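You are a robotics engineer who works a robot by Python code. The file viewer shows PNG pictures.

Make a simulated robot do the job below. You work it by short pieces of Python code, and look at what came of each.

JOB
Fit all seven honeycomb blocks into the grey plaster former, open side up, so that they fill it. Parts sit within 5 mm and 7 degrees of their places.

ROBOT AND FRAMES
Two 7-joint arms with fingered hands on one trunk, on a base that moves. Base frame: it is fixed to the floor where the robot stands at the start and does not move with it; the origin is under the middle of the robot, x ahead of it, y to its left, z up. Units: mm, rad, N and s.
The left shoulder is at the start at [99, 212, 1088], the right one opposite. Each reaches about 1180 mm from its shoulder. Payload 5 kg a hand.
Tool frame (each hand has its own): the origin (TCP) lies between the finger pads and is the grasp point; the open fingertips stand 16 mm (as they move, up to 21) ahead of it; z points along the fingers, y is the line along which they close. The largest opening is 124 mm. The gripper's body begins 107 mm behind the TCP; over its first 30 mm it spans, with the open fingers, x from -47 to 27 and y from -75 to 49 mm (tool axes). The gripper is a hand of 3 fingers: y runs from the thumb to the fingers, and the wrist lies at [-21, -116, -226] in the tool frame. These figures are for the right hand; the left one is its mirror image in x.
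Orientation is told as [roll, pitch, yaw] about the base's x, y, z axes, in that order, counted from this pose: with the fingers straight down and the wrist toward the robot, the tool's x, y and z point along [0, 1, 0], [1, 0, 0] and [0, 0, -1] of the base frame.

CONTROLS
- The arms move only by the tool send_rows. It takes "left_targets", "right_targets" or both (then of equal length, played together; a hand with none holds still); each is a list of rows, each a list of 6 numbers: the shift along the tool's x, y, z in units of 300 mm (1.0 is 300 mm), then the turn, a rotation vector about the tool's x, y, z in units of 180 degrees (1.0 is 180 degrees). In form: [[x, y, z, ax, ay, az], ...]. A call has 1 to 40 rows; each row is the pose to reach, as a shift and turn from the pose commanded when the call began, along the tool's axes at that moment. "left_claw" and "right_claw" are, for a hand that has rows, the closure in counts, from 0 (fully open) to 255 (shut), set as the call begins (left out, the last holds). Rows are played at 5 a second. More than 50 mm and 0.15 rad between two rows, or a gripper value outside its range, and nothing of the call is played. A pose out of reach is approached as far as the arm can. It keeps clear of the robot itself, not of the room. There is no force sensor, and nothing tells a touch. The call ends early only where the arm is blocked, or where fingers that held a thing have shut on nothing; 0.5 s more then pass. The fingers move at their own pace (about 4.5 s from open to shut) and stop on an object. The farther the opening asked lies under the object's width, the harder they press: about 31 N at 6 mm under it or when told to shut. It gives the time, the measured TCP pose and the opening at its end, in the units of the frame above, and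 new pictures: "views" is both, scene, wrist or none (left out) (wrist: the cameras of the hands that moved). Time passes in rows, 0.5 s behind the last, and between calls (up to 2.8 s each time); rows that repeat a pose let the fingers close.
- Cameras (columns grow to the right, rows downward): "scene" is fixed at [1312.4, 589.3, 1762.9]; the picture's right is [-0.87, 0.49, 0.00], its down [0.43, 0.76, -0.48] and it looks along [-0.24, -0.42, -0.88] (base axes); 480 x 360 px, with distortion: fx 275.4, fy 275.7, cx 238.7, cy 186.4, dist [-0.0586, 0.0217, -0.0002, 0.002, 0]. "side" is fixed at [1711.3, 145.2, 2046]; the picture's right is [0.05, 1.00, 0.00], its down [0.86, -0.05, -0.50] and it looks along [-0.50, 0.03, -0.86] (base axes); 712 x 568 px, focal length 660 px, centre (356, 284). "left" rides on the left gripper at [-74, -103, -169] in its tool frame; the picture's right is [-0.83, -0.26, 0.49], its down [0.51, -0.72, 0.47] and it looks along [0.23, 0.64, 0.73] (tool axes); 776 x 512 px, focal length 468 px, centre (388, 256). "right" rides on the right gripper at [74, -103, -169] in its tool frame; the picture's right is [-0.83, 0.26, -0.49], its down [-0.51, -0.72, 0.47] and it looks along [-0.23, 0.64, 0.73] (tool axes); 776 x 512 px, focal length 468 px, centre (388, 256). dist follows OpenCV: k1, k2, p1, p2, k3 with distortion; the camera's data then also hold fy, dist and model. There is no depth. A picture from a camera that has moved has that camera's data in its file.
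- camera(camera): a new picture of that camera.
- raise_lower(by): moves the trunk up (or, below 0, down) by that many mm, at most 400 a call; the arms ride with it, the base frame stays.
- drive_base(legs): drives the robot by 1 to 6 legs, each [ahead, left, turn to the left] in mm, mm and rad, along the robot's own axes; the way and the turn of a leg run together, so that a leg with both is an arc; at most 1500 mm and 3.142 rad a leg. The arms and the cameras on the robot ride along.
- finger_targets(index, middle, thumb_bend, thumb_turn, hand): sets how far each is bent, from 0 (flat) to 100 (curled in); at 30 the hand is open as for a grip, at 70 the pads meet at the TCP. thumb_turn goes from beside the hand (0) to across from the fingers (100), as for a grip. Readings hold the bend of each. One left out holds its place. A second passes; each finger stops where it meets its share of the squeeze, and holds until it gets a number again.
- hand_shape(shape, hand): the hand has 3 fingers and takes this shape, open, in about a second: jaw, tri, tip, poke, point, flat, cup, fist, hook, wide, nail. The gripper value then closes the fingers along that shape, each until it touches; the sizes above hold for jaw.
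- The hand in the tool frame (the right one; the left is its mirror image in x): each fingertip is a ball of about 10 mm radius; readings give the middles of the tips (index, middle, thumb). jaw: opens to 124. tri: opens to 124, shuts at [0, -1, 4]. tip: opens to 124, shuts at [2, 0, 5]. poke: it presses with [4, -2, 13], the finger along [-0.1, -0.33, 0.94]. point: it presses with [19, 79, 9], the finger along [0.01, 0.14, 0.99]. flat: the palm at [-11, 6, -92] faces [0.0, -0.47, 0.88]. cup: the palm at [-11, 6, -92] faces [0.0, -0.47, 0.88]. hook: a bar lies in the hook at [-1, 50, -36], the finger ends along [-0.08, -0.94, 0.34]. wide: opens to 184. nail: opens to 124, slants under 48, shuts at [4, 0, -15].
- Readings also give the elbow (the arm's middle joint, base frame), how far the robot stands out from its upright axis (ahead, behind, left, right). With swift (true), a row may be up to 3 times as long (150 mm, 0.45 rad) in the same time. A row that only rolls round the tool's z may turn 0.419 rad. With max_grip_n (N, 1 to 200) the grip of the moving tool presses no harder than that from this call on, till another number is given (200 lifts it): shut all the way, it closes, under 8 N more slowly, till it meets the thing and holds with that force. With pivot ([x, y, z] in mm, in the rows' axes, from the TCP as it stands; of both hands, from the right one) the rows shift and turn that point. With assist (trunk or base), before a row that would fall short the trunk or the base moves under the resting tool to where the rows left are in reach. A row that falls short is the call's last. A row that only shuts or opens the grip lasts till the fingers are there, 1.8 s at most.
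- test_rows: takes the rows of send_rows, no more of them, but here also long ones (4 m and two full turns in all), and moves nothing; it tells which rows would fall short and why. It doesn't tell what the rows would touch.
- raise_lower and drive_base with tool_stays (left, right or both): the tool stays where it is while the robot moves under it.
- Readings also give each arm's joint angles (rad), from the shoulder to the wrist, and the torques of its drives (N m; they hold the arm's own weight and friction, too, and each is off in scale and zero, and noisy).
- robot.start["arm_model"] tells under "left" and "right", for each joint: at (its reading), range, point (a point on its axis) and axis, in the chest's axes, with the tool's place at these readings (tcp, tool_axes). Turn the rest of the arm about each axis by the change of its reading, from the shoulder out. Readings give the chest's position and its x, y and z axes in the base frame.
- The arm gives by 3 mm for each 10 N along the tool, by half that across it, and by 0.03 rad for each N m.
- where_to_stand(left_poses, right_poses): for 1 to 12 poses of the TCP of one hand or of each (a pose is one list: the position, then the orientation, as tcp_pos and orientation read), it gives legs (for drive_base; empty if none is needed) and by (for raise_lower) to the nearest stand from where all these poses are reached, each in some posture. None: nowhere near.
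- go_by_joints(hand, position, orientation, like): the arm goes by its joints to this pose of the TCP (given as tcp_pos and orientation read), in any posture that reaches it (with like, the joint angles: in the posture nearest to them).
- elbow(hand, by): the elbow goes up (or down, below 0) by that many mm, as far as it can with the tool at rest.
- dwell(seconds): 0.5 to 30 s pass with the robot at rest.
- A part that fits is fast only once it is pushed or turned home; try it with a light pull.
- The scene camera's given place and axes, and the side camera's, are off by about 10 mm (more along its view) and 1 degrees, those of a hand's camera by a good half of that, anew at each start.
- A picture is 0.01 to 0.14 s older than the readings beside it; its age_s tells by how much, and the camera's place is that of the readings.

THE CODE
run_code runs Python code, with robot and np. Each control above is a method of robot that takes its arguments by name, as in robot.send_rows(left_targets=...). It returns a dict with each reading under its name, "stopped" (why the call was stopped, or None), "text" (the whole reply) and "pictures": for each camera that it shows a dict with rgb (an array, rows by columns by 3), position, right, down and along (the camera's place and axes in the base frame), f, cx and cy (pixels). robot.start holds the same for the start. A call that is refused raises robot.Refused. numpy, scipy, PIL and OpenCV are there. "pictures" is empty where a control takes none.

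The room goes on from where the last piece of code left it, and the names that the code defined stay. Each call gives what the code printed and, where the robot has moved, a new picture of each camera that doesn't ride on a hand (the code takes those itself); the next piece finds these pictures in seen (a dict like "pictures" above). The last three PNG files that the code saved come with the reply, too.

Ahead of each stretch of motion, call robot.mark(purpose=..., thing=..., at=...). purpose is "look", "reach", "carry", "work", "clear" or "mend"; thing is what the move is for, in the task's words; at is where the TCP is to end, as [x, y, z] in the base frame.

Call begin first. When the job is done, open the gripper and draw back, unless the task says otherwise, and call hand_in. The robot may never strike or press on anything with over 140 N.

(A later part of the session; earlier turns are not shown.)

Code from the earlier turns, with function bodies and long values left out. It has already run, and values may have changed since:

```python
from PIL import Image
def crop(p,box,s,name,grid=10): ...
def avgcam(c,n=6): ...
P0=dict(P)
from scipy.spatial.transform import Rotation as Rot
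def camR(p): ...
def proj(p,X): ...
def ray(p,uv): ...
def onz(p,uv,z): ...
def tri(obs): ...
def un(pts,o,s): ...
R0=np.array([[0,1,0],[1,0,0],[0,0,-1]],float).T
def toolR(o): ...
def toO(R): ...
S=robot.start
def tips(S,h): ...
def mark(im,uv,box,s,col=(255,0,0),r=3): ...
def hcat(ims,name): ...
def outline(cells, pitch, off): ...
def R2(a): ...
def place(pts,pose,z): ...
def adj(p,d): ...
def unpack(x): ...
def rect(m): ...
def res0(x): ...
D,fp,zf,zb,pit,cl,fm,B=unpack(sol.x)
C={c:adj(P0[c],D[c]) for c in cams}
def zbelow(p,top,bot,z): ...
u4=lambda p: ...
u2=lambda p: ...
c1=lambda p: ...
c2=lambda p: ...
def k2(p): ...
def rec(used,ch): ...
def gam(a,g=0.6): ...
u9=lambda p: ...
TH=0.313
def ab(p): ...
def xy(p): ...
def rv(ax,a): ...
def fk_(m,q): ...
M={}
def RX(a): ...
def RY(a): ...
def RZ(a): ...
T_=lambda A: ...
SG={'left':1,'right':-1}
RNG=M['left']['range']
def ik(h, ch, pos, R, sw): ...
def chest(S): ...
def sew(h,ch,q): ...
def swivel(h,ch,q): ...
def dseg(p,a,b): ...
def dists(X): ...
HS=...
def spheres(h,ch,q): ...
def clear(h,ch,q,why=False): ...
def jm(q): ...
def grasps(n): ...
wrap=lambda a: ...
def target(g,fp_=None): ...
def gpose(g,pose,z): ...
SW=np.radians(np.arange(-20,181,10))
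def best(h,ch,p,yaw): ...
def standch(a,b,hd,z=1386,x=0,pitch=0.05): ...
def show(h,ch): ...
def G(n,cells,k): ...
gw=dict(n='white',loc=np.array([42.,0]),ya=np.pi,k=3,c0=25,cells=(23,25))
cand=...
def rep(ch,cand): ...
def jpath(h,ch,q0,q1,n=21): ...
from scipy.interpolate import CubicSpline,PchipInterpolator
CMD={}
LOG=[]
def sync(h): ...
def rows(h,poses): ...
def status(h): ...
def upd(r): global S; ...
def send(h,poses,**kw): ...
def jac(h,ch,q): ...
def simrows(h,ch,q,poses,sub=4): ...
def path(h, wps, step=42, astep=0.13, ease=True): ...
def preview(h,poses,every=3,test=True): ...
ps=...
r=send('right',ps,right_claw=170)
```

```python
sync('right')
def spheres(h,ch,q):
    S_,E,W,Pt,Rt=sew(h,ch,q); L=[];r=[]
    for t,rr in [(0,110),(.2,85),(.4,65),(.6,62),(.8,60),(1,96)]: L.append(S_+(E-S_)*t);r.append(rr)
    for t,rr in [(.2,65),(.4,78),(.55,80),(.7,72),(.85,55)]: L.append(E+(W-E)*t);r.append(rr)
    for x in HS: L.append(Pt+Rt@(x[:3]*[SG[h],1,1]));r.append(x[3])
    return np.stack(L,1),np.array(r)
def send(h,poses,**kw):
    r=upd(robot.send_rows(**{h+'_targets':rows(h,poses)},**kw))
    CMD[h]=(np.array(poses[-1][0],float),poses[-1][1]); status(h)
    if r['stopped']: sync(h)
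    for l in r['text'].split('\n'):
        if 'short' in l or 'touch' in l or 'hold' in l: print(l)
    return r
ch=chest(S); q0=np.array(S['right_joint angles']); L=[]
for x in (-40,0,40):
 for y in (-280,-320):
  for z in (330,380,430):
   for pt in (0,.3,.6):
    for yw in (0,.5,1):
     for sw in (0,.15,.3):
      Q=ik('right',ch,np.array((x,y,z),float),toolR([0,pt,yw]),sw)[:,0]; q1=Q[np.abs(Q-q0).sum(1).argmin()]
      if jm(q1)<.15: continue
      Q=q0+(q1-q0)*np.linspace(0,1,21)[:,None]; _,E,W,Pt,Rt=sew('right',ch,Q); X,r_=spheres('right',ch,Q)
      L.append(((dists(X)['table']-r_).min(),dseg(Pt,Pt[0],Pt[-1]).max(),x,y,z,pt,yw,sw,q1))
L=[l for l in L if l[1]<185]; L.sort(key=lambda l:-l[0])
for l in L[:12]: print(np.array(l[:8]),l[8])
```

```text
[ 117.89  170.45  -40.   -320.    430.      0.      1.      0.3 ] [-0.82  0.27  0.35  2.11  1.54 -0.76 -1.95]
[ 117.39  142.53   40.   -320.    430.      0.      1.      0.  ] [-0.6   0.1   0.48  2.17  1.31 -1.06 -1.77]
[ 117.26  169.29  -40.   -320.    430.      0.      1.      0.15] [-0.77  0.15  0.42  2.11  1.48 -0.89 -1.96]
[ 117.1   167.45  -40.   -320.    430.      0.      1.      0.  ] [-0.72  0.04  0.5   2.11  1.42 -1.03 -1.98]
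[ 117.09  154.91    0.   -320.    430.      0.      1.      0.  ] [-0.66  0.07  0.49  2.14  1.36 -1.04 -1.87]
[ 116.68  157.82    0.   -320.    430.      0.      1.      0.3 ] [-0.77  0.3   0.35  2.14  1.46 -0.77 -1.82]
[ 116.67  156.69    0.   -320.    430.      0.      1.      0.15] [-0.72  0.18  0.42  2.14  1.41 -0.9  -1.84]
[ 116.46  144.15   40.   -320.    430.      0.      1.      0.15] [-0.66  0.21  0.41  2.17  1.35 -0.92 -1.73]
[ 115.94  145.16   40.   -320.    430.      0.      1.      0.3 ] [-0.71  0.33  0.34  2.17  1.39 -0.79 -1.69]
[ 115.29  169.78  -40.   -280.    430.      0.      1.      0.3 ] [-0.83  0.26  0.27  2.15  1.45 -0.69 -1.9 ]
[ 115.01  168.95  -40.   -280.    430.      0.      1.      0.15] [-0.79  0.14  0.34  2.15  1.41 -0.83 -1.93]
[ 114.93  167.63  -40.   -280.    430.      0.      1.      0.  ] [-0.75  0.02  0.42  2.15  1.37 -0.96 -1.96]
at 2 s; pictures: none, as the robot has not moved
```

```python
pos=np.array([0,-320,420.]);o=[0,.2,.8]
Q=ik('right',ch,pos,toolR(o),.1)[:,0]; q1=Q[np.abs(Q-q0).sum(1).argmin()];print(q1)
Q,E,Pt,_=jpath('right',ch,q0,q1,21); X,r_=spheres('right',ch,Q); tb=(dists(X)['table']-r_).min(); print(tb); print(np.c_[ab(E),ab(Pt)].round()[::4])
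def gj(h,pos,o,q1):
    r=upd(robot.go_by_joints(hand=h,position=[float(v) for v in pos],orientation=[float(v) for v in o],like=[float(v) for v in q1]))
    CMD[h]=(np.array(pos,float),toolR(o)); status(h)
    if r['stopped']: sync(h)
    return r
if tb>80:
    robot.mark(purpose='mend',thing='right arm, down to the side and away from the wall',at=pos.tolist())
    r=gj('right',pos,o,q1); print(r['stands out'])
```

```text
[-0.72  0.12  0.36  2.22  1.03 -0.79 -1.42]
clear (5, 'wall', 5, 0) dev 169.0 minz 418.0
106.01979903621401
[[-501.   81.  819. -128.  230.  898.]
 [-581.  158.  732. -148.  281.  755.]
 [-696.  252.  694. -210.  330.  626.]
 [-822.  356.  719. -314.  369.  516.]
 [-930.  458.  809. -467.  393.  440.]
 [-994.  549.  950. -667.  404.  420.]]
t 8.4 stop None tcp [  -0.  -319.1  420.7] ab [-667.  405.  421.] o [0.0, 0.197, 0.797] err [-0.   0.9  0.7] gap 40.0
  q [-0.73  0.17  0.33  2.21  1.03 -0.74 -1.38] sw 9 elbow [-1001.   524.   960.] chest [-490.  683. 1100.] pitch 0.629 (157, 'self', 3, 0)
[769.0, 439.0, 588.0, 475.0]
at 8 s; pictures: scene, side
```

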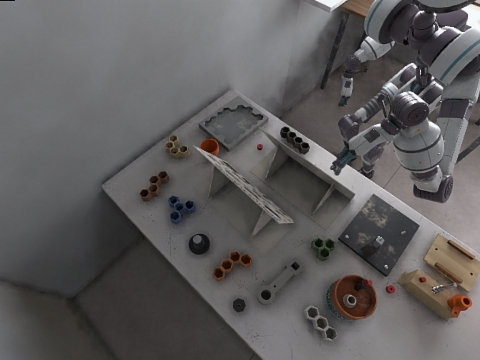

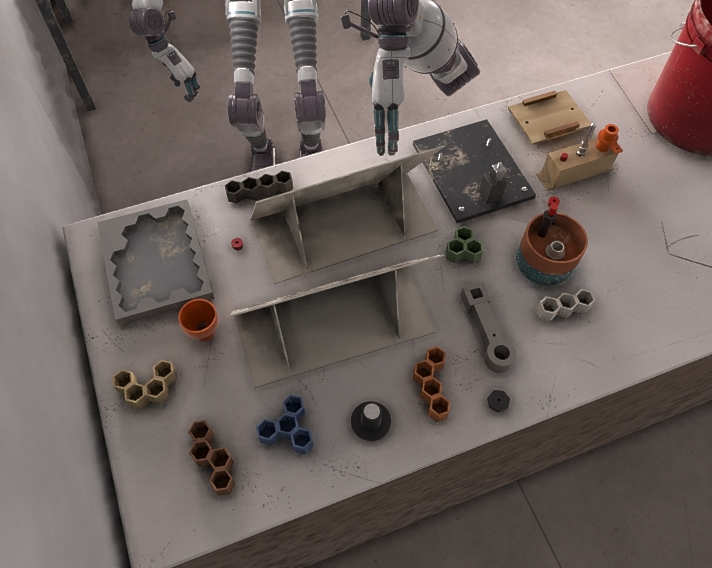

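```python
robot.mark(purpose='reach',thing='orange honeycomb block',at=[674,278,1212])
r=upd(robot.raise_lower(by=282)); print(r['text']); sync('left');sync('right'); status('left');status('right')
SHOTS=[dict(S=LOG[0],p=P0['left'],tag='start')]
def shot(tag,n=3):
    ims=[]
    for i in range(n):
        p=robot.camera(camera='left')['pictures']['left']; ims.append(p['rgb'].astype(float))
    q=dict(p); q['rgb']=np.clip(np.mean(ims,0)+0.5,0,255).astype(np.uint8)
    SHOTS.append(dict(S={k:v for k,v in S.items() if k!='pictures'},p=q,tag=tag)); 
    Image.fromarray(q['rgb']).resize((1552,1024),Image.BICUBIC).save('hand.png'); print('shot',len(SHOTS)-1,tag); return SHOTS[-1]
shot('raised');
```

```text
t: 12.4
left_tcp_pos: [674.5, 278.5, 1210.0]
left_orientation: [0.0, 0.002, 0.001]
left_finger_gap: 123.6
left_shape: jaw
left_bend: [30.0, 30.0, 30.0, 97.0]
left_fingertips: [[-8.0, 71.1, 4.2], [15.6, 71.7, 4.8], [0.4, -71.9, 2.1]]
left_joint angles: [0.929, 0.658, -0.323, 1.991, 0.702, -1.847, 0.522]
left_joint torques: [34.36, 12.07, 9.76, 4.47, -0.79, 0.56, 0.19]
left_elbow: [306.1, 494.9, 1128.0]
right_tcp_pos: [-0.7, -319.5, 702.2]
right_orientation: [0.001, 0.203, 0.798]
right_finger_gap: 40.0
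right_shape: jaw
right_bend: [56.0, 56.0, 57.0, 100.0]
right_fingertips: [[8.2, 30.3, 4.3], [-15.3, 31.0, 5.1], [-0.2, -32.0, 4.0]]
right_joint angles: [-1.148, 0.634, 0.11, 2.248, 0.672, -0.559, -0.663]
right_joint torques: [-19.18, 2.75, 3.97, 12.07, 0.21, 0.52, 0.0]
right_elbow: [-347.1, -499.6, 1233.9]
trunk travel left (down, up): [-559.0, 4.0]
robot x, y, heading: [0.8, 1.3, 0.006]
stands out: [770.0, 444.0, 589.0, 588.0]
chest position: [-11.5, 0.8, 1377.6]
chest axes: [[0.9904, -0.0001, -0.1382], [0.0001, 1.0, -0.0002], [0.1382, 0.0002, 0.9904]]
t 12.4 stop None tcp [ 674.5  278.5 1210. ] ab [ 159.  766. 1210.] o [0.0, 0.002, 0.001] err [0. 0. 0.] gap 123.6
  q [ 0.93  0.66 -0.32  1.99  0.7  -1.85  0.52] sw 26 elbow [-125. 1085. 1128.] chest [-579.  713. 1378.] pitch 0.139 (274, 'board1', 18, 0)
t 12.4 stop None tcp [  -0.7 -319.5  702.2] ab [-668.  405.  702.] o [0.001, 0.203, 0.798] err [0. 0. 0.] gap 40.0
  q [-1.15  0.63  0.11  2.25  0.67 -0.56 -0.66] sw 49 elbow [-1053.   340.  1234.] chest [-579.  713. 1378.] pitch 0.139 (202, 'self', 16, 0)
shot 1 raised
at 12 s; pictures: scene, side, hand.png
```

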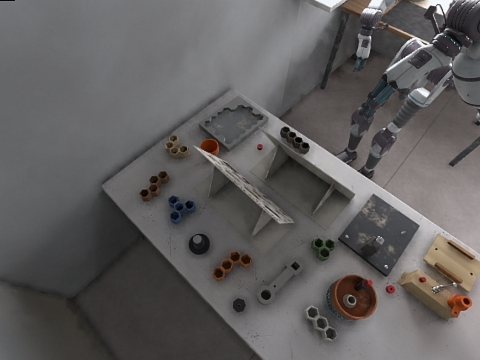

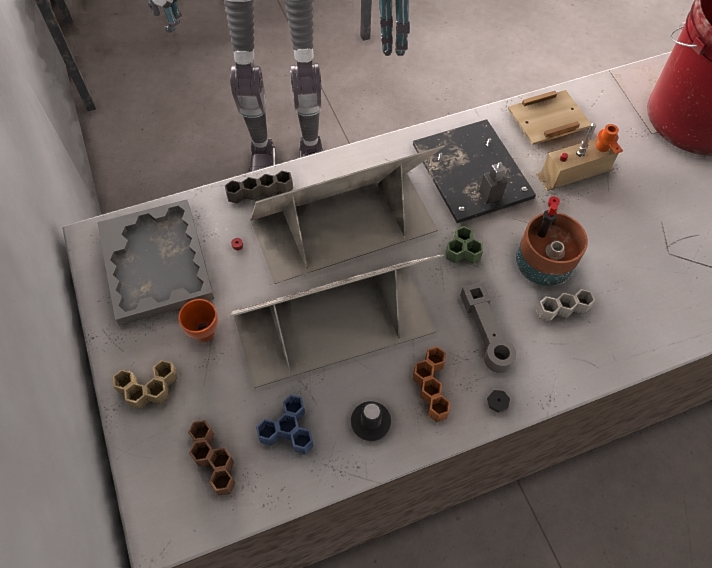

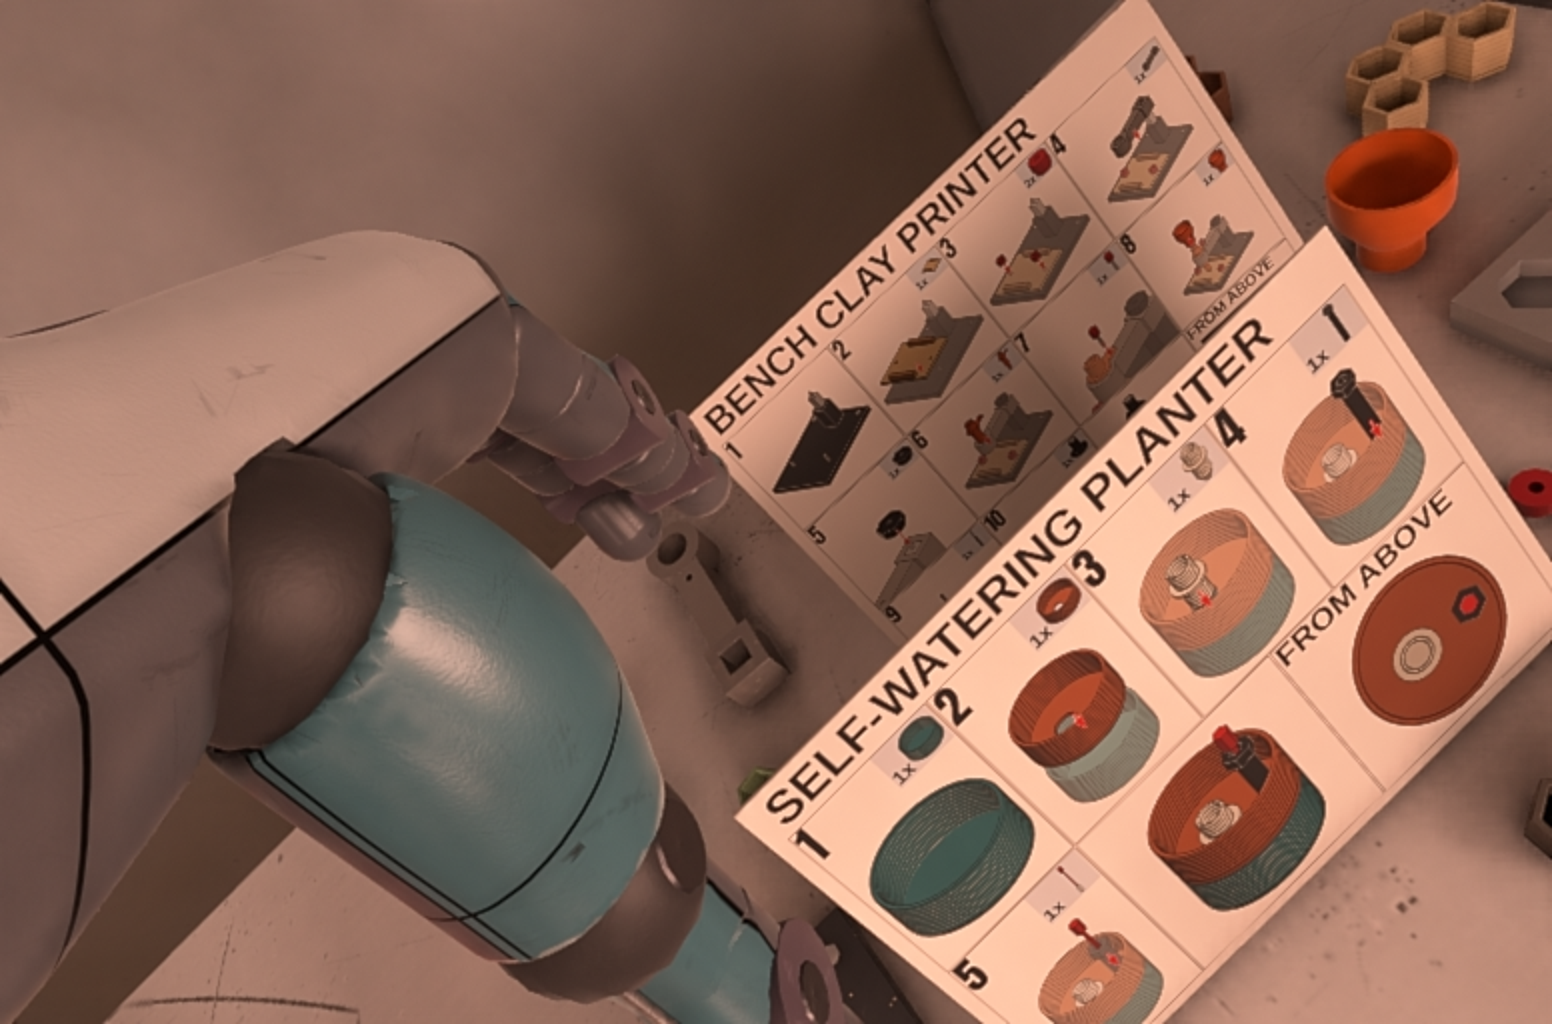

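```python
A_,B_=LOG[1],LOG[2]
for h in M:
    ps=[]
    for t in np.linspace(0,1,11)[1:]:
        cp=chest(A_)[0]*(1-t)+chest(B_)[0]*t; cR=RY(.629*(1-t)+.139*t); p=np.array(A_[h+'_tcp_pos'])*(1-t)+np.array(B_[h+'_tcp_pos'])*t
        ps.append((cR.T@(p-cp),cR.T@toolR(B_[h+'_orientation'])))
    print(simrows(h,(np.zeros(3),np.eye(3)),A_[h+'_joint angles'],ps)[-1],B_[h+'_joint angles'])
print('knee',tri([(C['side'],(246,80)),(C['scene'],(358,118))]),'toes',onz(C['scene'],[(337,157),(358,174)],30))
def standch(a,b,hd,z=1377.6,x=-12,pitch=0.139):
    R=RZ(TH+np.radians(hd)); return (xy([a,b,z])+R@[x,0,0],R@RY(pitch))
def rep2(ch,cand,sws=(90,105,120,135)):
    for g in cand:
        for pose,z in((B[g['n']],738),(target(g),748)):
            p,y=gpose(g,pose,z); print(g['n'],g['cells'],ab(p).round(),'phi %d'%np.degrees(wrap(y-TH)))
            Q=ik('left',ch,p,RZ(y)@R0,np.radians(sws))
            if Q is None: continue
            for i,s in enumerate(sws): print('   ',s,Q[0,i],'%.1f'%jm(Q[0,i]),Q[1,i,4:],'%.1f'%jm(Q[1,i]),*clear('left',ch,Q[0,i],True)[:3])
rep2(standch(-215,620,-45),[cand[0],cand[5],cand[6],gw],(45,60,90,120,135))
```

```text
[ 0.92  0.63 -0.3   1.99  0.68 -1.87  0.5 ] [0.929, 0.658, -0.323, 1.991, 0.702, -1.847, 0.522]
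[-1.02  0.14  0.36  2.25  0.88 -0.96 -1.24] [-1.148, 0.634, 0.11, 2.248, 0.672, -0.559, -0.663]
knee (array([107.  , -89.92, 531.31]), [np.float64(10.323877832460816), np.float64(10.323877832460777)]) toes [[  54.3  -125.31   30.  ]
 [  13.95   72.22   30.  ]]
orange (19, 8) [688. 664. 738.] phi -91
    45 [ 0.66  0.97 -0.66  0.81  1.92 -1.03 -1.49] 0.8 [-1.22  1.03  1.65] 0.8 36 board2 9
    60 [ 0.8   1.04 -1.02  0.81  2.2  -0.93 -1.55] 0.7 [-0.94  0.93  1.59] 0.8 43 board2 9
    90 [ 1.19  1.07 -1.85  0.81  2.82 -0.81 -1.78] 0.0 [-0.32  0.81  1.37] 0.7 54 board2 9
    120 [ 1.48  0.95 -2.59  0.81 -2.78 -0.81 -2.07] -0.0 [0.36 0.81 1.07] -0.0 58 board2 9
    135 [ 1.55  0.86 -2.88  0.81 -2.46 -0.86 -2.19] -0.3 [0.69 0.86 0.95] -0.3 57 board2 9
orange (19, 8) [177. 190. 748.] phi 87
    45 [ 0.73 -0.09 -0.74  1.09  0.23 -2.24  2.97] -0.2 [-2.92  2.24 -0.17] -0.2 35 wall 11
    60 [ 0.83 -0.   -0.96  1.09  0.54 -2.18  3.13] -0.2 [-2.6   2.18 -0.01] -0.2 35 wall 11
    90 [ 1.07  0.09 -1.43  1.09  1.1  -1.98 -2.93] 0.0 [-2.05  1.98  0.21] 0.0 35 wall 11
    120 [ 1.33  0.07 -1.91  1.09  1.56 -1.71 -2.86] 0.1 [-1.58  1.71  0.28] 0.3 35 wall 11
    135 [ 1.45  0.01 -2.14  1.09  1.78 -1.57 -2.88] 0.1 [-1.36  1.57  0.26] 0.4 35 wall 11
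green (None, 19) [405. 897. 738.] phi -82
    45 [-0.8   0.9   0.49  1.66  1.8  -0.8  -1.34] 0.4 [-1.34  0.8   1.81] 0.4 44 stick 12
    60 [-0.94  1.06  0.43  1.66  2.05 -0.61 -1.44] 0.2 [-1.09  0.61  1.7 ] 0.2 44 stick 12
    90 [-1.48  1.4   0.57  1.66  3.03 -0.37 -2.15] -0.3 [-0.11  0.37  0.99] -0.3 44 stick 12
    120 [ 2.32  1.35  2.67  1.66 -2.16 -0.55 -2.98] -0.1 [0.98 0.55 0.16] -0.1 44 stick 12
    135 [ 2.06  1.18  2.73  1.66 -1.88 -0.74 -3.12] -0.2 [1.27 0.74 0.02] -0.2 44 stick 12
green (None, 19) [143. 137. 748.] phi 27
    45 [ 0.58 -0.13 -0.81  1.29 -0.37 -1.97  1.93] 0.0 [ 2.77  1.97 -1.21] 0.0 19 wall 16
    60 [ 0.7  -0.04 -1.01  1.29 -0.1  -2.    2.1 ] 0.0 [ 3.04  2.   -1.04] -0.2 19 wall 16
    90 [ 0.98  0.06 -1.44  1.29  0.45 -1.95  2.45] 0.1 [-2.69  1.95 -0.69] 0.1 19 wall 16
    120 [ 1.28  0.03 -1.89  1.29  0.93 -1.74  2.71] 0.3 [-2.21  1.74 -0.44] 0.3 19 wall 16
    135 [ 1.41 -0.03 -2.11  1.29  1.15 -1.6   2.79] 0.2 [-1.99  1.6  -0.35] 0.4 19 wall 16
green (18, 23) [397. 878. 738.] phi -142
    45 [-0.46  1.02  0.24  1.52  1.72 -1.42 -2.06] 0.6 [-1.42  1.42  1.08] 0.6 34 stick 16
    60 [-0.53  1.19  0.1   1.52  1.91 -1.24 -2.1 ] 0.6 [-1.23  1.24  1.04] 0.6 34 stick 16
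    90 [ 0.19  1.52 -1.    1.52  2.4  -0.93 -2.34] 0.5 [-0.75  0.93  0.81] 1.0 34 stick 16
    120 [ 2.    1.24  3.08  1.52  3.07 -0.78 -2.79] -0.5 [-0.07  0.78  0.35] -0.5 34 stick 16
    135 [ 1.95  1.07  2.94  1.52 -2.84 -0.8  -3.06] -0.4 [0.3  0.8  0.09] -0.4 34 stick 16
green (18, 23) [164. 136. 748.] phi -32
    45 [ 0.45  0.09 -0.79  1.6  -0.26 -1.41  1.02] 0.5 [ 2.88  1.41 -2.12] -0.0 70 board1 5
    60 [ 0.59  0.21 -1.    1.6  -0.11 -1.45  1.21] 0.6 [ 3.03  1.45 -1.93] -0.2 22 board1 5
    90 [ 0.95  0.33 -1.48  1.6   0.19 -1.43  1.61] 0.6 [-2.95  1.43 -1.54] -0.1 -9 board1 5
    120 [ 1.32  0.27 -1.97  1.6   0.47 -1.3   1.98] 0.6 [-2.67  1.3  -1.16] 0.2 71 board1 7
    135 [ 1.48  0.18 -2.2   1.6   0.59 -1.2   2.16] 0.4 [-2.55  1.2  -0.99] 0.3 108 table 18
white (23, 25) [ 630. 1032.  738.] phi -98
    45 [ 0.37  1.11 -0.43  0.36  2.15 -1.42 -2.17] 0.3 [-0.99  1.42  0.97] 0.3 28 pot 15
    60 [ 0.43  1.15 -0.74  0.36  2.41 -1.39 -2.2 ] 0.3 [-0.73  1.39  0.94] 0.3 28 pot 15
    90 [ 0.64  1.19 -1.44  0.36  2.94 -1.34 -2.29] -0.1 [-0.2   1.34  0.85] 0.3 28 pot 15
    120 [ 0.87  1.17 -2.17  0.36 -2.8  -1.35 -2.39] 0.1 [0.34 1.35 0.75] 0.3 28 pot 15
    135 [ 0.95  1.14 -2.5   0.36 -2.54 -1.37 -2.44] 0.1 [0.61 1.37 0.71] 0.1 28 pot 15
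white (23, 25) [237. 115. 748.] phi -2
    45 [ 0.6   0.01 -0.76  1.35 -0.33 -1.61  1.44] 0.4 [ 2.82  1.61 -1.7 ] 0.0 40 wall 16
    60 [ 0.72  0.11 -0.98  1.35 -0.12 -1.65  1.6 ] 0.4 [ 3.03  1.65 -1.54] -0.2 33 board1 5
    90 [ 1.02  0.22 -1.45  1.35  0.31 -1.62  1.94] 0.4 [-2.83  1.62 -1.2 ] 0.0 14 board1 5
    120 [ 1.33  0.18 -1.93  1.35  0.7  -1.45  2.24] 0.6 [-2.44  1.45 -0.91] 0.4 40 wall 16
    135 [ 1.47  0.11 -2.16  1.35  0.88 -1.33  2.36] 0.4 [-2.26  1.33 -0.78] 0.4 40 wall 16
at 12 s; pictures: none, as the robot has not moved
```

```python
def rep(ch,cand):
    for g in cand:
        s=''
        for pose,z in((B[g['n']],738),(target(g),748)):
            p,y=gpose(g,pose,z);Q=ik('left',ch,p,RZ(y)@R0,SW)
            if Q is None: s+=' | far';continue
            c=clear('left',ch,Q[0]); J=jm(Q)>.2
            s+=' | %4d '%np.degrees(wrap(y-TH))+' '.join(''.join('.' if not J[b,i] else '-' if v<0 else str(min(9,int(v/10))) for i,v in enumerate(c)) for b in (0,1))
        print('%-6s %-10s'%(g['n'],g['cells']),s)
cb=[cand[1],G('blue',(10,14),5),G('blue',(3,14),1),G('blue',(10,3),5),cand[3],G('black',(7,None),3),cand[4],G('tan',(17,6),3),cand[8],cand[9],cand[10]]
for st in [(-215,330,-30),(-215,330,-45),(-215,300,-60)]:
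    print(st);rep(standch(*st),cb)
ca=[cand[0],cand[5],cand[6],G('green',(19,None),5),gw]
for st in [(-215,650,-45),(-215,680,-30),(-215,650,-60)]:
    print(st);rep(standch(*st),ca)
```

```text
(-215, 330, -30)
blue   (3, 10)     |  -65 ------------......... ------------01....... |  -32 .-0666666654445...... .....................
blue   (10, 14)    |  -65 ------------......... ------------01....... | -152 .....------0256...... .....------0256......
blue   (3, 14)     | far |  -92 .-355433211111....... .-355433....1........
blue   (10, 3)     | far |  147 ..........-14666..... ..........-14666.....
black  (None, 7)   |   -6 ..................... ..................... |  -92 .-466666665544....... .-466666.............
black  (7, None)   |   -6 ..................... ..................... |   87 .............589..... .............589.....
tan    (11, 7)     | -125 5431---00-0011....... .431---00-001123..... |   27 ...--................ ...--..........9.....
tan    (17, 6)     |  -65 431------024444...... ...---......444...... |   87 ..............333.... ..............333....
brown  (10, 21)    |   17 4321---0--001123..... 43........001123..... |  -92 .04210-------12...... .04210---....1.......
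brown  (21, 10)    |   17 5531----0000122...... 55........00122...... |   87 ..................... .............3333....
brown  (16, 5)     |   17 4321---0--001123..... 43........001123..... |   87 ..................... .............555.....
(-215, 330, -45)
blue   (3, 10)     |  -65 ----------0.......... ----------012........ |  -32 .0666666543334....... .....................
blue   (10, 14)    |  -65 ----------0.......... ----------012........ | -152 ....------1467....... ....------1467.......
blue   (3, 14)     | -125 -------0012.......... -------0012234....... |  -92 -255433210001........ -255433...0..........
blue   (10, 3)     | -125 -------0012.......... -------0012234....... |  147 .........-25666...... .........-25666......
black  (None, 7)   |   -6 ..................... ..................... |  -92 .366666665443........ .366666..............
black  (7, None)   |   -6 ..................... ..................... |   87 ............589...... ............589......
tan    (11, 7)     | -125 31---------01........ 31---------012....... |   27 ..--................. ..--...........9.....
tan    (17, 6)     |  -65 30------133444....... ..--.....3344........ |   87 .............333..... .............333.....
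brown  (10, 21)    |   17 30---------012....... 3........--012....... |  -92 -4210------013....... -4210--....0.........
brown  (21, 10)    |   17 41--------0012....... 4.........0012....... |   87 ............3333..... ............3333.....
brown  (16, 5)     |   17 30---------012....... 3........--012....... |   87 .............55...... ............555......
(-215, 300, -60)
blue   (3, 10)     |  -65 --------01........... --------01233........ |  -32 .666666654334........ .....................
blue   (10, 14)    |  -65 --------01........... --------01233........ | -152 ...-----02577........ ...-----02577........
blue   (3, 14)     | -125 ------01234.......... ------0123456........ |  -92 1554433211112........ 155443...............
blue   (10, 3)     | -125 ------01234.......... ------0123456........ |  147 .......-04666........ .......-04666........
black  (None, 7)   |   -6 ..................... ..................... |  -92 .666666665443........ .66666......3........
black  (7, None)   |   -6 ..................... ..................... |   87 ...........699....... ...........699.......
tan    (11, 7)     | -125 0--------012......... 0--------0123........ |   27 ..-.................. ..-...........9......
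tan    (17, 6)     |  -65 1------233444........ 1--.....334.......... |   87 ...........3333...... ...........3333......
brown  (10, 21)    |   17 0--------0123........ ........-0123........ |  -92 2320------124........ 2320---..............
brown  (21, 10)    |   17 1--------0123........ .........0123........ |   87 ...........333....... ...........333.......
brown  (16, 5)     |   17 0--------0123........ ........-0123........ |   87 ..........5555....... ..........5555.......
(-215, 650, -45)
orange (19, 8)     |  -91 ---02334455.......... ---02334455555....... |   87 ..................... .............33333...
green  (None, 19)  |  -82 444444444............ 444444444............ |   27 .............11111... .............11111...
green  (18, 23)    | -142 ....33333333......... ....33333333......... |  -32 ....379530--25799.... ....3.........799....
green  (19, None)  | -142 ....33333333......... ....33333333......... | -152 ...65310---02467..... ...65310---024679....
white  (23, 25)    |  -98 2222222222........... 222222222222222...... |   -2 .....4444212444444... .....4.......44444...
(-215, 680, -30)
orange (19, 8)     |  -91 --0011122233......... --0011122233333...... |   87 ..................... .....................
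green  (None, 19)  |  -82 344444444444......... 344444444444......... |   27 ..................... .....................
green  (18, 23)    | -142 .....33333333........ .....33333333........ |  -32 .......7976446899.... ...............99....
green  (19, None)  | -142 .....33333333........ .....33333333........ | -152 ........433334567.... ........433334567....
white  (23, 25)    |  -98 22222222222.......... 22222222222222....... |   -2 ...........444....... .............4.......
(-215, 650, -60)
orange (19, 8)     |  -91 ---1334556........... ---1334556666........ |   87 ............333...... ............33333....
green  (None, 19)  |  -82 444444............... 444444.........4..... |   27 .............1....... .............1111....
green  (18, 23)    | -142 ...33333............. ...33333............. |  -32 ...4862----24699..... ...4..........99.....
green  (19, None)  | -142 ...33333............. ...33333............. | -152 .7531-----02579...... ..531-----025799.....
white  (23, 25)    |  -98 222222222......22.... 22222222222222222.... |   -2 ...44430---344444.... ...44.......44444....
at 12 s; pictures: none, as the robot has not moved
```

```python
pr=robot.camera(camera='right')['pictures']['right']; Image.fromarray(gam(pr['rgb'],.8)).save('a.png')
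crop(gam(seen['scene']['rgb'],.8),(300,0,480,200),6,'b.png')
crop(gam(seen['side']['rgb'],.8),(200,0,360,190),6,'c.png')
```

```text
at 12 s; pictures: a.png, b.png, c.png
```

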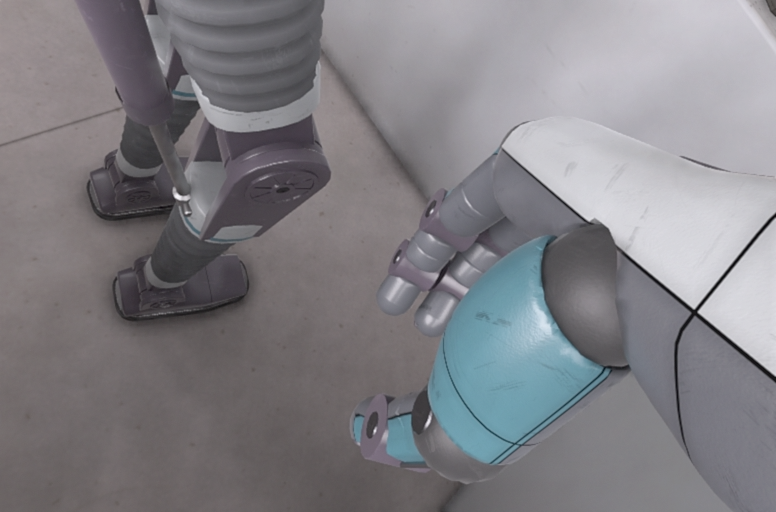

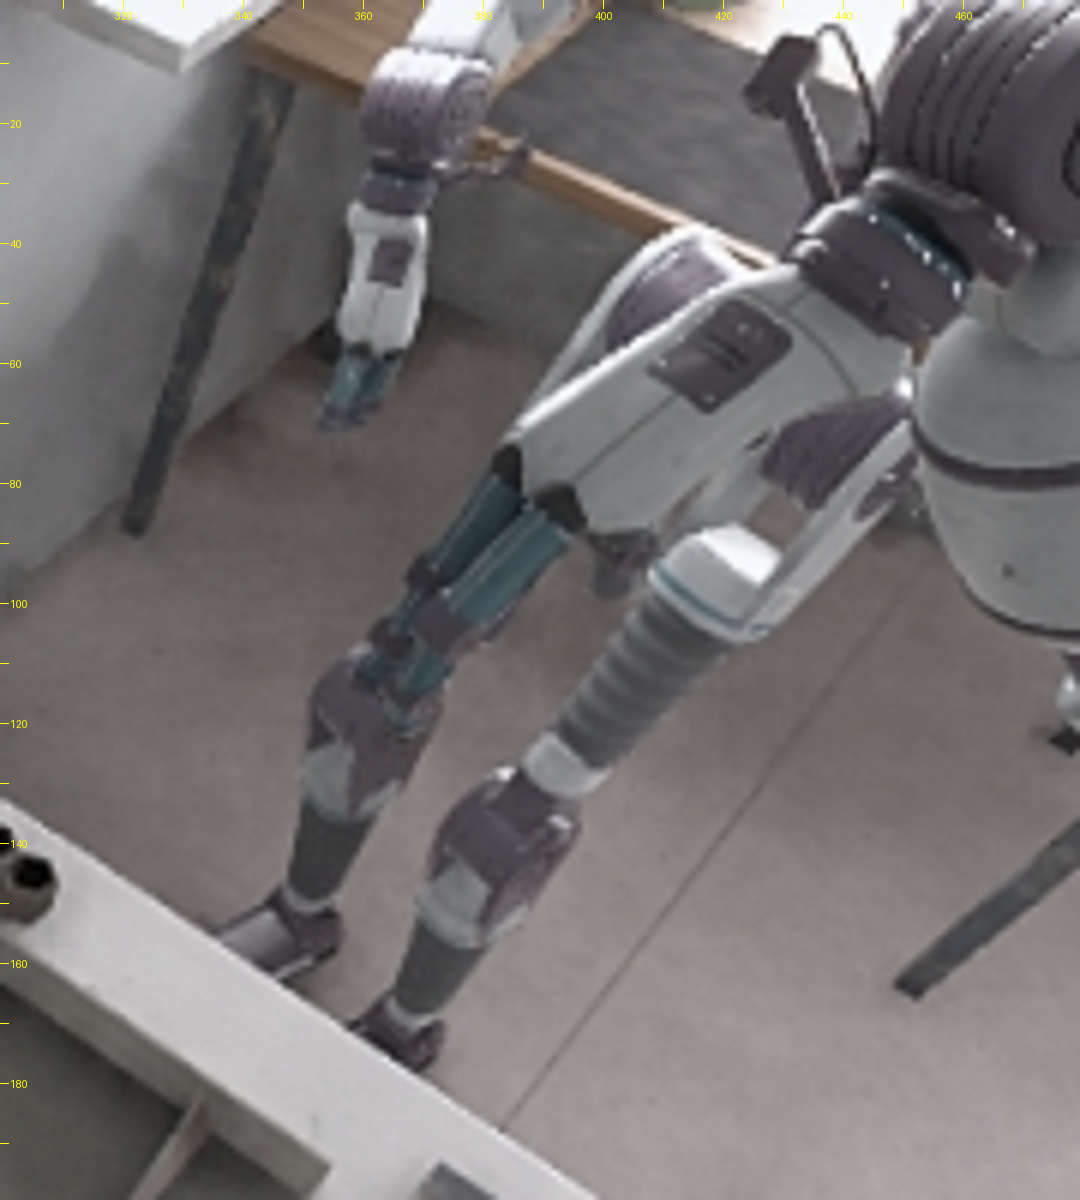

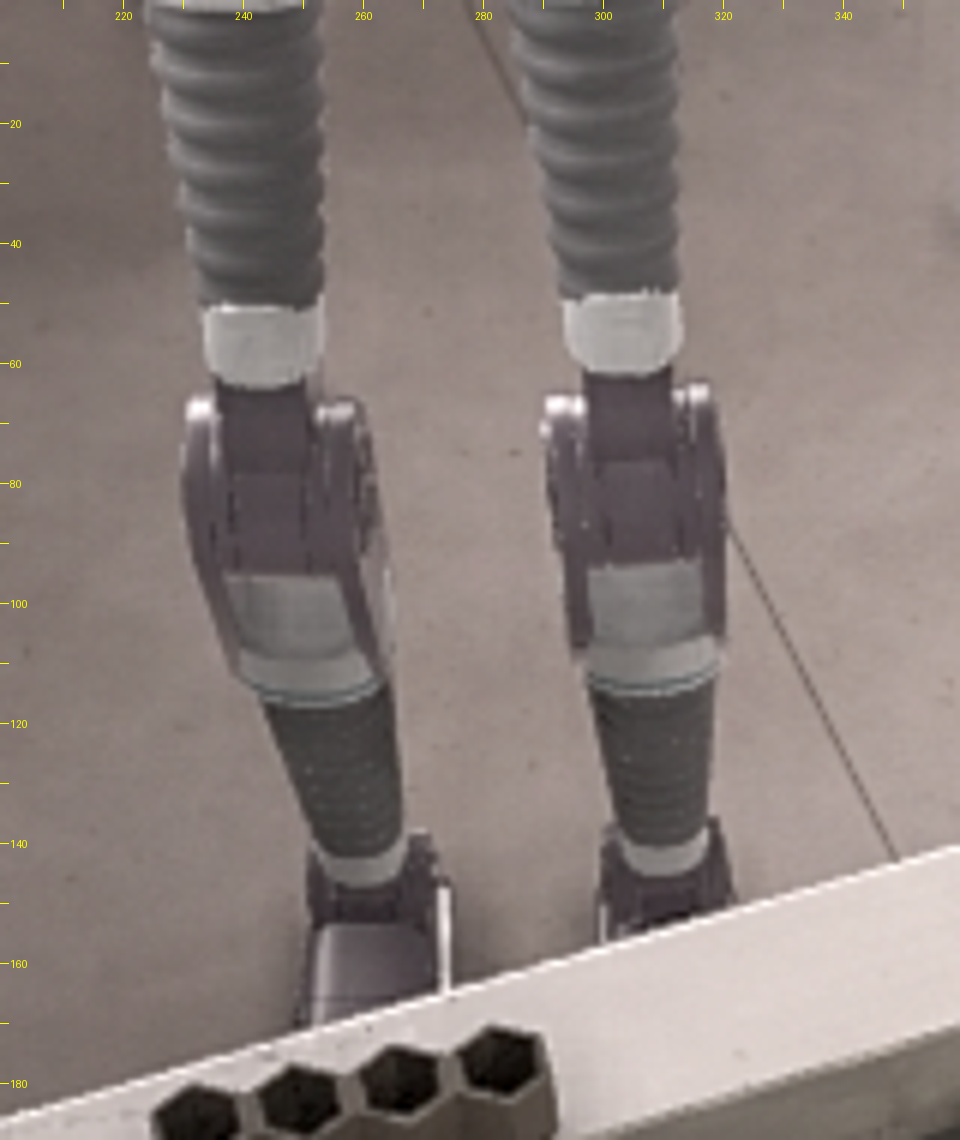

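```python
pc=adj(pr,D['right'])
print('foot',onz(pc,[(247,296),(250,280),(122,318),(103,218)],0)); print('table front',ab(onz(pc,[(325,52),(425,195)],0)),'wall',ab(onz(pc,[(445,505),(458,485)],0)))
print('white thing on wall'); d=ray(C['scene'],(329,11))[0]
for z in (1000,900,850,800,750): print(ab(onz(C['scene'],[(329,11),(306,0)],z)).round().tolist())
chA=standch(-240,680,-60); rep(chA,ca+[dict(gw,k=0,c0=23)])
g=cand[0]; p,y=gpose(g,B['orange'],1100); p=xy(ab(p)+[0,0,0])
ch=chest(S); q0=np.array(S['left_joint angles'])
for sw in (45,60,75,90):
  for b in (0,1):
    q1=ik('left',chA,p,RZ(y)@R0,np.radians(sw))[b,0]; print(sw,q1); Q,E,Pt,Rt=jpath('left',ch,q0,q1)
print(ab(Pt).round()[::4])
```

```text
foot [[ 108.76 -139.35    0.  ]
 [ 122.73 -110.26    0.  ]
 [ -99.42 -124.47    0.  ]
 [ -91.85   58.46    0.  ]]
table front [[ -3.35 961.22   0.  ]
 [ -3.74 526.     0.  ]] wall [[-420.95  -18.51    0.  ]
 [-373.64  -12.81   -0.  ]]
white thing on wall
[[-515.0, 206.0, 1000.0], [-522.0, 57.0, 1000.0]]
[[-695.0, 119.0, 900.0], [-702.0, -49.0, 900.0]]
[[-785.0, 76.0, 850.0], [-792.0, -102.0, 850.0]]
[[-874.0, 33.0, 800.0], [-882.0, -155.0, 800.0]]
[[-964.0, -10.0, 750.0], [-972.0, -208.0, 750.0]]
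orange (19, 8)     |  -91 ---1234455........... ---1234455566........ |   87 ..................... ............33333....
green  (None, 19)  |  -82 444444............... 444444.........4..... |   27 .............111..... .............1111....
green  (18, 23)    | -142 ...333333............ ...333333............ |  -32 ...69841---25799..... ...6.........799.....
green  (19, None)  | -142 ...333333............ ...333333............ | -152 .76420----02568...... ..6420----025689.....
white  (23, 25)    |  -98 222222222......22.... 22222222222222222.... |   -2 ...44443101444444.... ...44.......44444....
white  (23, 25)    |  -98 222222222......22.... 22222222222222222.... |  177 ..5555445555555...... ..55554455555555.....
45 [-1.24  1.45  1.3   1.34  2.12 -1.11 -1.05]
clear (156, 'board1', 18, 4) dev 173.0 minz 977.0
45 [-1.24  1.45  1.3   1.34 -1.03  1.11  2.1 ]
clear (212, 'board1', 18, 3) dev 183.0 minz 1100.0
60 [-2.42  1.41  2.26  1.34  2.38 -0.98 -1.17]
clear (157, 'board1', 18, 3) dev 236.0 minz 942.0
60 [-2.42  1.41  2.26  1.34 -0.76  0.98  1.97]
clear (174, 'board1', 18, 2) dev 233.0 minz 1027.0
75 [-2.91  1.3   2.54  1.34  2.68 -0.89 -1.34]
clear (154, 'board1', 18, 2) dev 297.0 minz 913.0
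75 [-2.91  1.3   2.54  1.34 -0.46  0.89  1.8 ]
clear (152, 'board1', 18, 2) dev 292.0 minz 960.0
90 [ 3.11  1.16  2.57  1.34  3.02 -0.84 -1.55]
clear (274, 'board1', 18, 0) dev 917.0 minz 975.0
90 [ 3.11  1.16  2.57  1.34 -0.12  0.84  1.59]
clear (274, 'board1', 18, 0) dev 960.0 minz 930.0
[[ 159.  767. 1208.]
 [ 178. 1079. 1793.]
 [-281. 1580. 1910.]
 [-538. 1811. 1386.]
 [-250. 1625.  948.]
 [ 132. 1318. 1100.]]
at 12 s; pictures: none, as the robot has not moved
```

```python
gw2=dict(n='white',loc=np.array([42.,0]),ya=0,k=0,c0=23,cells=(23,25)); gw3=dict(gw2,k=3,c0=25,cells=(25,23)); gw4=dict(gw,k=0,c0=23,cells=(25,23))
def gR(g,y): return RZ(y)@R0@RY(np.radians(g.get('tilt',0)))
def rep(ch,cand):
    for g in cand:
        s=''
        for pose,z in((B[g['n']],738),(target(g),748)):
            p,y=gpose(g,pose,z);Q=ik('left',ch,p,gR(g,y),SW)
            if Q is None: s+=' | far';continue
            c=clear('left',ch,Q[0]); J=jm(Q)>.2
            s+=' | %4d '%np.degrees(wrap(y-TH))+' '.join(''.join('.' if not J[b,i] else '-' if v<0 else str(min(9,int(v/10))) for i,v in enumerate(c)) for b in (0,1))
        print('%-6s %-10s %3d'%(g['n'],g['cells'],g.get('tilt',0)),s)
ca=[cand[0],cand[5],cand[6],G('green',(19,None),5),G('green',(19,None),1),G('green',(18,23),3),gw2,gw3,gw4]
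for st in [(-230,540,-45),(-230,620,-45),(-230,700,-45),(-225,620,-35)]:
    print(st);rep(standch(*st),ca)
cb=[dict(g,tilt=t) for g in [cand[1],G('blue',(10,3),5),G('tan',(17,6),3),cand[4],cand[10],cand[8]] for t in (-20,0,20)]
for st in [(-235,420,-55)]:
    print(st);rep(standch(*st),cb)
```

```text
(-230, 540, -45)
orange (19, 8)      0  |  -91 -----01223........... -----012233344....... |   87 .............3333.... .............3333....
green  (None, 19)   0  |  -82 44444444............. 44444444............. |   27 ..................... ..............1111...
green  (18, 23)     0  | -142 ....33333333......... ....33333333......... |  -32 ...-39841---35799.... ...-............9....
green  (19, None)   0  | -142 ....33333333......... ....33333333......... | -152 ...6420----03579..... ...6420----03579.....
green  (19, None)   0  |   97 ......---............ ......---123......... | -152 ...6420----03579..... ...6420----03579.....
green  (18, 23)     0  |   97 ......---............ ......---123......... |  -32 ...-39841---35799.... ...-............9....
white  (23, 25)     0  |   81 --01111111111........ ......1111111........ |   -2 ....44441--044444.... ....44.......4444....
white  (25, 23)     0  |   81 --01111111111........ ......1111111........ |  177 ......2001355555..... ......2001355555.....
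white  (25, 23)     0  | far |  177 ......2001355555..... ......2001355555.....
(-230, 620, -45)
orange (19, 8)      0  |  -91 ---01223344.......... ---01223344444....... |   87 ..................... .............3333....
green  (None, 19)   0  |  -82 444444444............ 444444444............ |   27 .............1111.... .............11111...
green  (18, 23)     0  | -142 ....33333333......... ....33333333......... |  -32 ....489530--35799.... ...............99....
green  (19, None)   0  | -142 ....33333333......... ....33333333......... | -152 ...65310---02468..... ...65310---024689....
green  (19, None)   0  |   97 ..................... ........-123......... | -152 ...65310---02468..... ...65310---024689....
green  (18, 23)     0  |   97 ..................... ........-123......... |  -32 ....489530--35799.... ...............99....
white  (23, 25)     0  |   81 -011111111111........ ......1111111........ |   -2 ....4444421244444.... ....44.......4444....
white  (25, 23)     0  |   81 -011111111111........ ......1111111........ |  177 ....555555555555..... ....5555555555555....
white  (25, 23)     0  | far |  177 ....555555555555..... ....5555555555555....
(-230, 700, -45)
orange (19, 8)      0  |  -91 ---12334445.......... ---12334445555....... |   87 ..................... .............3333....
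green  (None, 19)   0  |  -82 44444444444.......... 44444444444.......... |   27 ............11111.... ............11111....
green  (18, 23)     0  | -142 ....33333333......... ....33333333......... |  -32 .....7985322478999... ..............8999...
green  (19, None)   0  | -142 ....33333333......... ....33333333......... | -152 ....543211123457..... ....5432111234578....
green  (19, None)   0  |   97 ..................... .........1233........ | -152 ....543211123457..... ....5432111234578....
green  (18, 23)     0  |   97 ..................... .........1233........ |  -32 .....7985322478999... ..............8999...
white  (23, 25)     0  |   81 0111111111111........ ......1111111........ |   -2 ......444444444444... .............44444...
white  (25, 23)     0  |   81 0111111111111........ ......1111111........ | far
white  (25, 23)     0  |  -98 2222222222........... 22222222222222....... | far
(-225, 620, -35)
orange (19, 8)      0  |  -91 ----0112223.......... ----0112223333....... |   87 ..................... ..............333....
green  (None, 19)   0  |  -82 44444444444.......... 444444444444......... |   27 ..............111.... ..............111....
green  (18, 23)     0  | -142 ....33333333......... ....33333333......... |  -32 .....4796421257999... ...............999...
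green  (19, None)   0  | -142 ....33333333......... ....33333333......... | -152 .....542100023568.... .....542100023568....
green  (19, None)   0  |   97 ..................... .........-123........ | -152 .....542100023568.... .....542100023568....
green  (18, 23)     0  |   97 ..................... .........-123........ |  -32 .....4796421257999... ...............999...
white  (23, 25)     0  |   81 --11111111111........ .......111111........ |   -2 ......444443444444... .............44444...
white  (25, 23)     0  |   81 --11111111111........ .......111111........ | far
white  (25, 23)     0  | far | far
(-235, 420, -55)
blue   (3, 10)    -20  |  -65 ---------0........... ---------00122....... |  -32 -3333333211001....... .....................
blue   (3, 10)      0  |  -65 ---------01.......... ---------0122........ |  -32 .-566663021234....... .....................
blue   (3, 10)     20  |  -65 -------------........ -------...-.......... |  -32 .-178851--12358...... ...78................
blue   (10, 3)    -20  | far |  147 ..........35555...... ..........35555......
blue   (10, 3)      0  | -125 -------0112.......... -------0112334....... |  147 ........-04666....... ........-04666.......
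blue   (10, 3)     20  | -125 ---------0........... ---------0122........ |  147 ......---03444....... ......---03444.......
tan    (17, 6)    -20  |  -65 ------------......... ----.......---....... |   87 ..............44..... ..............44.....
tan    (17, 6)      0  |  -65 -------0333344....... ..-......3334........ |   87 ............3333..... ............3333.....
tan    (17, 6)     20  |  -65 41-------24444....... ..................... |   87 ...........333....... ...........33333.....
tan    (11, 7)    -20  | -125 322110000112......... 322110000112234...... |   27 ..--36.........9..... ..--36.........9.....
tan    (11, 7)      0  | -125 0---------001........ 0---------0012....... |   27 ..-.................. ..-...........99.....
tan    (11, 7)     20  | -125 -------00001......... -------0000112....... |   27 ..................... ..............44.....
brown  (16, 5)    -20  |   17 --------------....... ..........----....... |   87 .............66...... .............66......
brown  (16, 5)      0  |   17 0---------0012....... 0.......--0012....... |   87 ............555...... ...........5555......
brown  (16, 5)     20  |   17 332112333333333...... 33......3333333...... |   87 ..................... ...........2222......
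brown  (10, 21)   -20  |   17 --------------....... ..........----....... |  -92 ----------123........ --------...23........
brown  (10, 21)     0  |   17 0---------0012....... 0.......--0012....... |  -92 120--------02........ 120---....-0.........
brown  (10, 21)    20  |   17 332112333333333...... 33......3333333...... |  -92 -1654320---013....... .....................
at 12 s; pictures: none, as the robot has not moved
```

```python
stA=(-230,630,-47); chA=standch(*stA); g=cand[0]
p,y=gpose(g,B['orange'],1080); pA=xy(ab(p)+[0,60,0])
ch=chest(S); q0=np.array(S['left_joint angles'])
for sw in (20,35,50,65):
    q1=ik('left',chA,pA,RZ(y)@R0,np.radians(sw))[1,0]; print(sw,q1); Q,E,Pt,Rt=jpath('left',ch,q0,q1)
    print(' drive',min(clear('left',standch(*(np.array([-568,709,-17.9])*(1-t)+np.array(stA)*t)),q1,True) for t in np.linspace(0,1,11)))
    ps=[(pA+(gpose(g,B['orange'],738)[0]-pA)*t,RZ(y)@R0) for t in np.linspace(.1,1,10)]
    Q=simrows('left',chA,q1,ps); print(' down',Q[-1],np.degrees(swivel('left',chA,Q[-1])),clear('left',chA,Q,True))
robot.mark(purpose='reach',thing='orange honeycomb block',at=gpose(g,B['orange'],736)[0].tolist())
r=upd(robot.hand_shape(shape='tip',hand='left')); print({k:r[k] for k in r if k.startswith('left') and k!='pictures'})
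shot('tip');
ps_=robot.camera(camera='scene')['pictures']['scene']; crop(gam(ps_['rgb'],.8),(330,10,480,150),7,'b.png');
```

```text
20 [ 0.42  1.24  0.03  1.25 -1.42  1.45  2.07]
clear (274, 'board1', 18, 1) dev 323.0 minz 1080.0
 drive (156, 'board2', 18, 0)
 down [ 0.57  0.84 -0.18  0.75 -1.61  1.2   1.65] 19.490527165247833 (15, 'board2', 8, 9)
35 [ 0.48  1.38 -0.24  1.25 -1.2   1.3   2.03]
clear (270, 'board1', 18, 1) dev 299.0 minz 1080.0
 drive (156, 'board2', 18, 0)
 down [ 0.61  0.91 -0.41  0.75 -1.4   1.11  1.65] 31.976041139871327 (25, 'board2', 8, 9)
50 [ 1.28  1.5  -1.25  1.25 -0.97  1.16  1.95]
clear (274, 'board1', 18, 0) dev 303.0 minz 1080.0
 drive (156, 'board2', 18, 0)
 down [ 0.93  1.06 -1.32  0.74 -0.69  0.89  1.5 ] 71.06578925661915 (45, 'board2', 9, 9)
65 [ 2.58  1.42 -2.77  1.25 -0.7   1.04  1.83]
clear (274, 'board1', 18, 0) dev 308.0 minz 1080.0
 drive (156, 'board2', 18, 0)
 down [ 1.49  0.9  -2.77  0.74  0.59  0.88  1.01] 130.14546953493664 (53, 'board2', 9, 9)
{'left_tcp_pos': [673.4, 277.7, 1211.5], 'left_orientation': [0.0, 0.0, 0.0], 'left_finger_gap': 116.0, 'left_shape': 'tip', 'left_bend': [31.0, 90.0, 30.0, 97.0], 'left_fingertips': [[0.4, 71.0, 3.6], [13.9, -2.7, -49.7], [0.4, -71.9, 2.1]], 'left_joint angles': [0.93, 0.658, -0.321, 1.993, 0.702, -1.847, 0.522], 'left_joint torques': [34.91, 11.49, 9.61, 4.22, -0.85, 0.69, 0.14], 'left_elbow': [306.8, 495.1, 1130.9]}
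shot 2 tip
at 14 s; pictures: scene, side, hand.png, b.png
```

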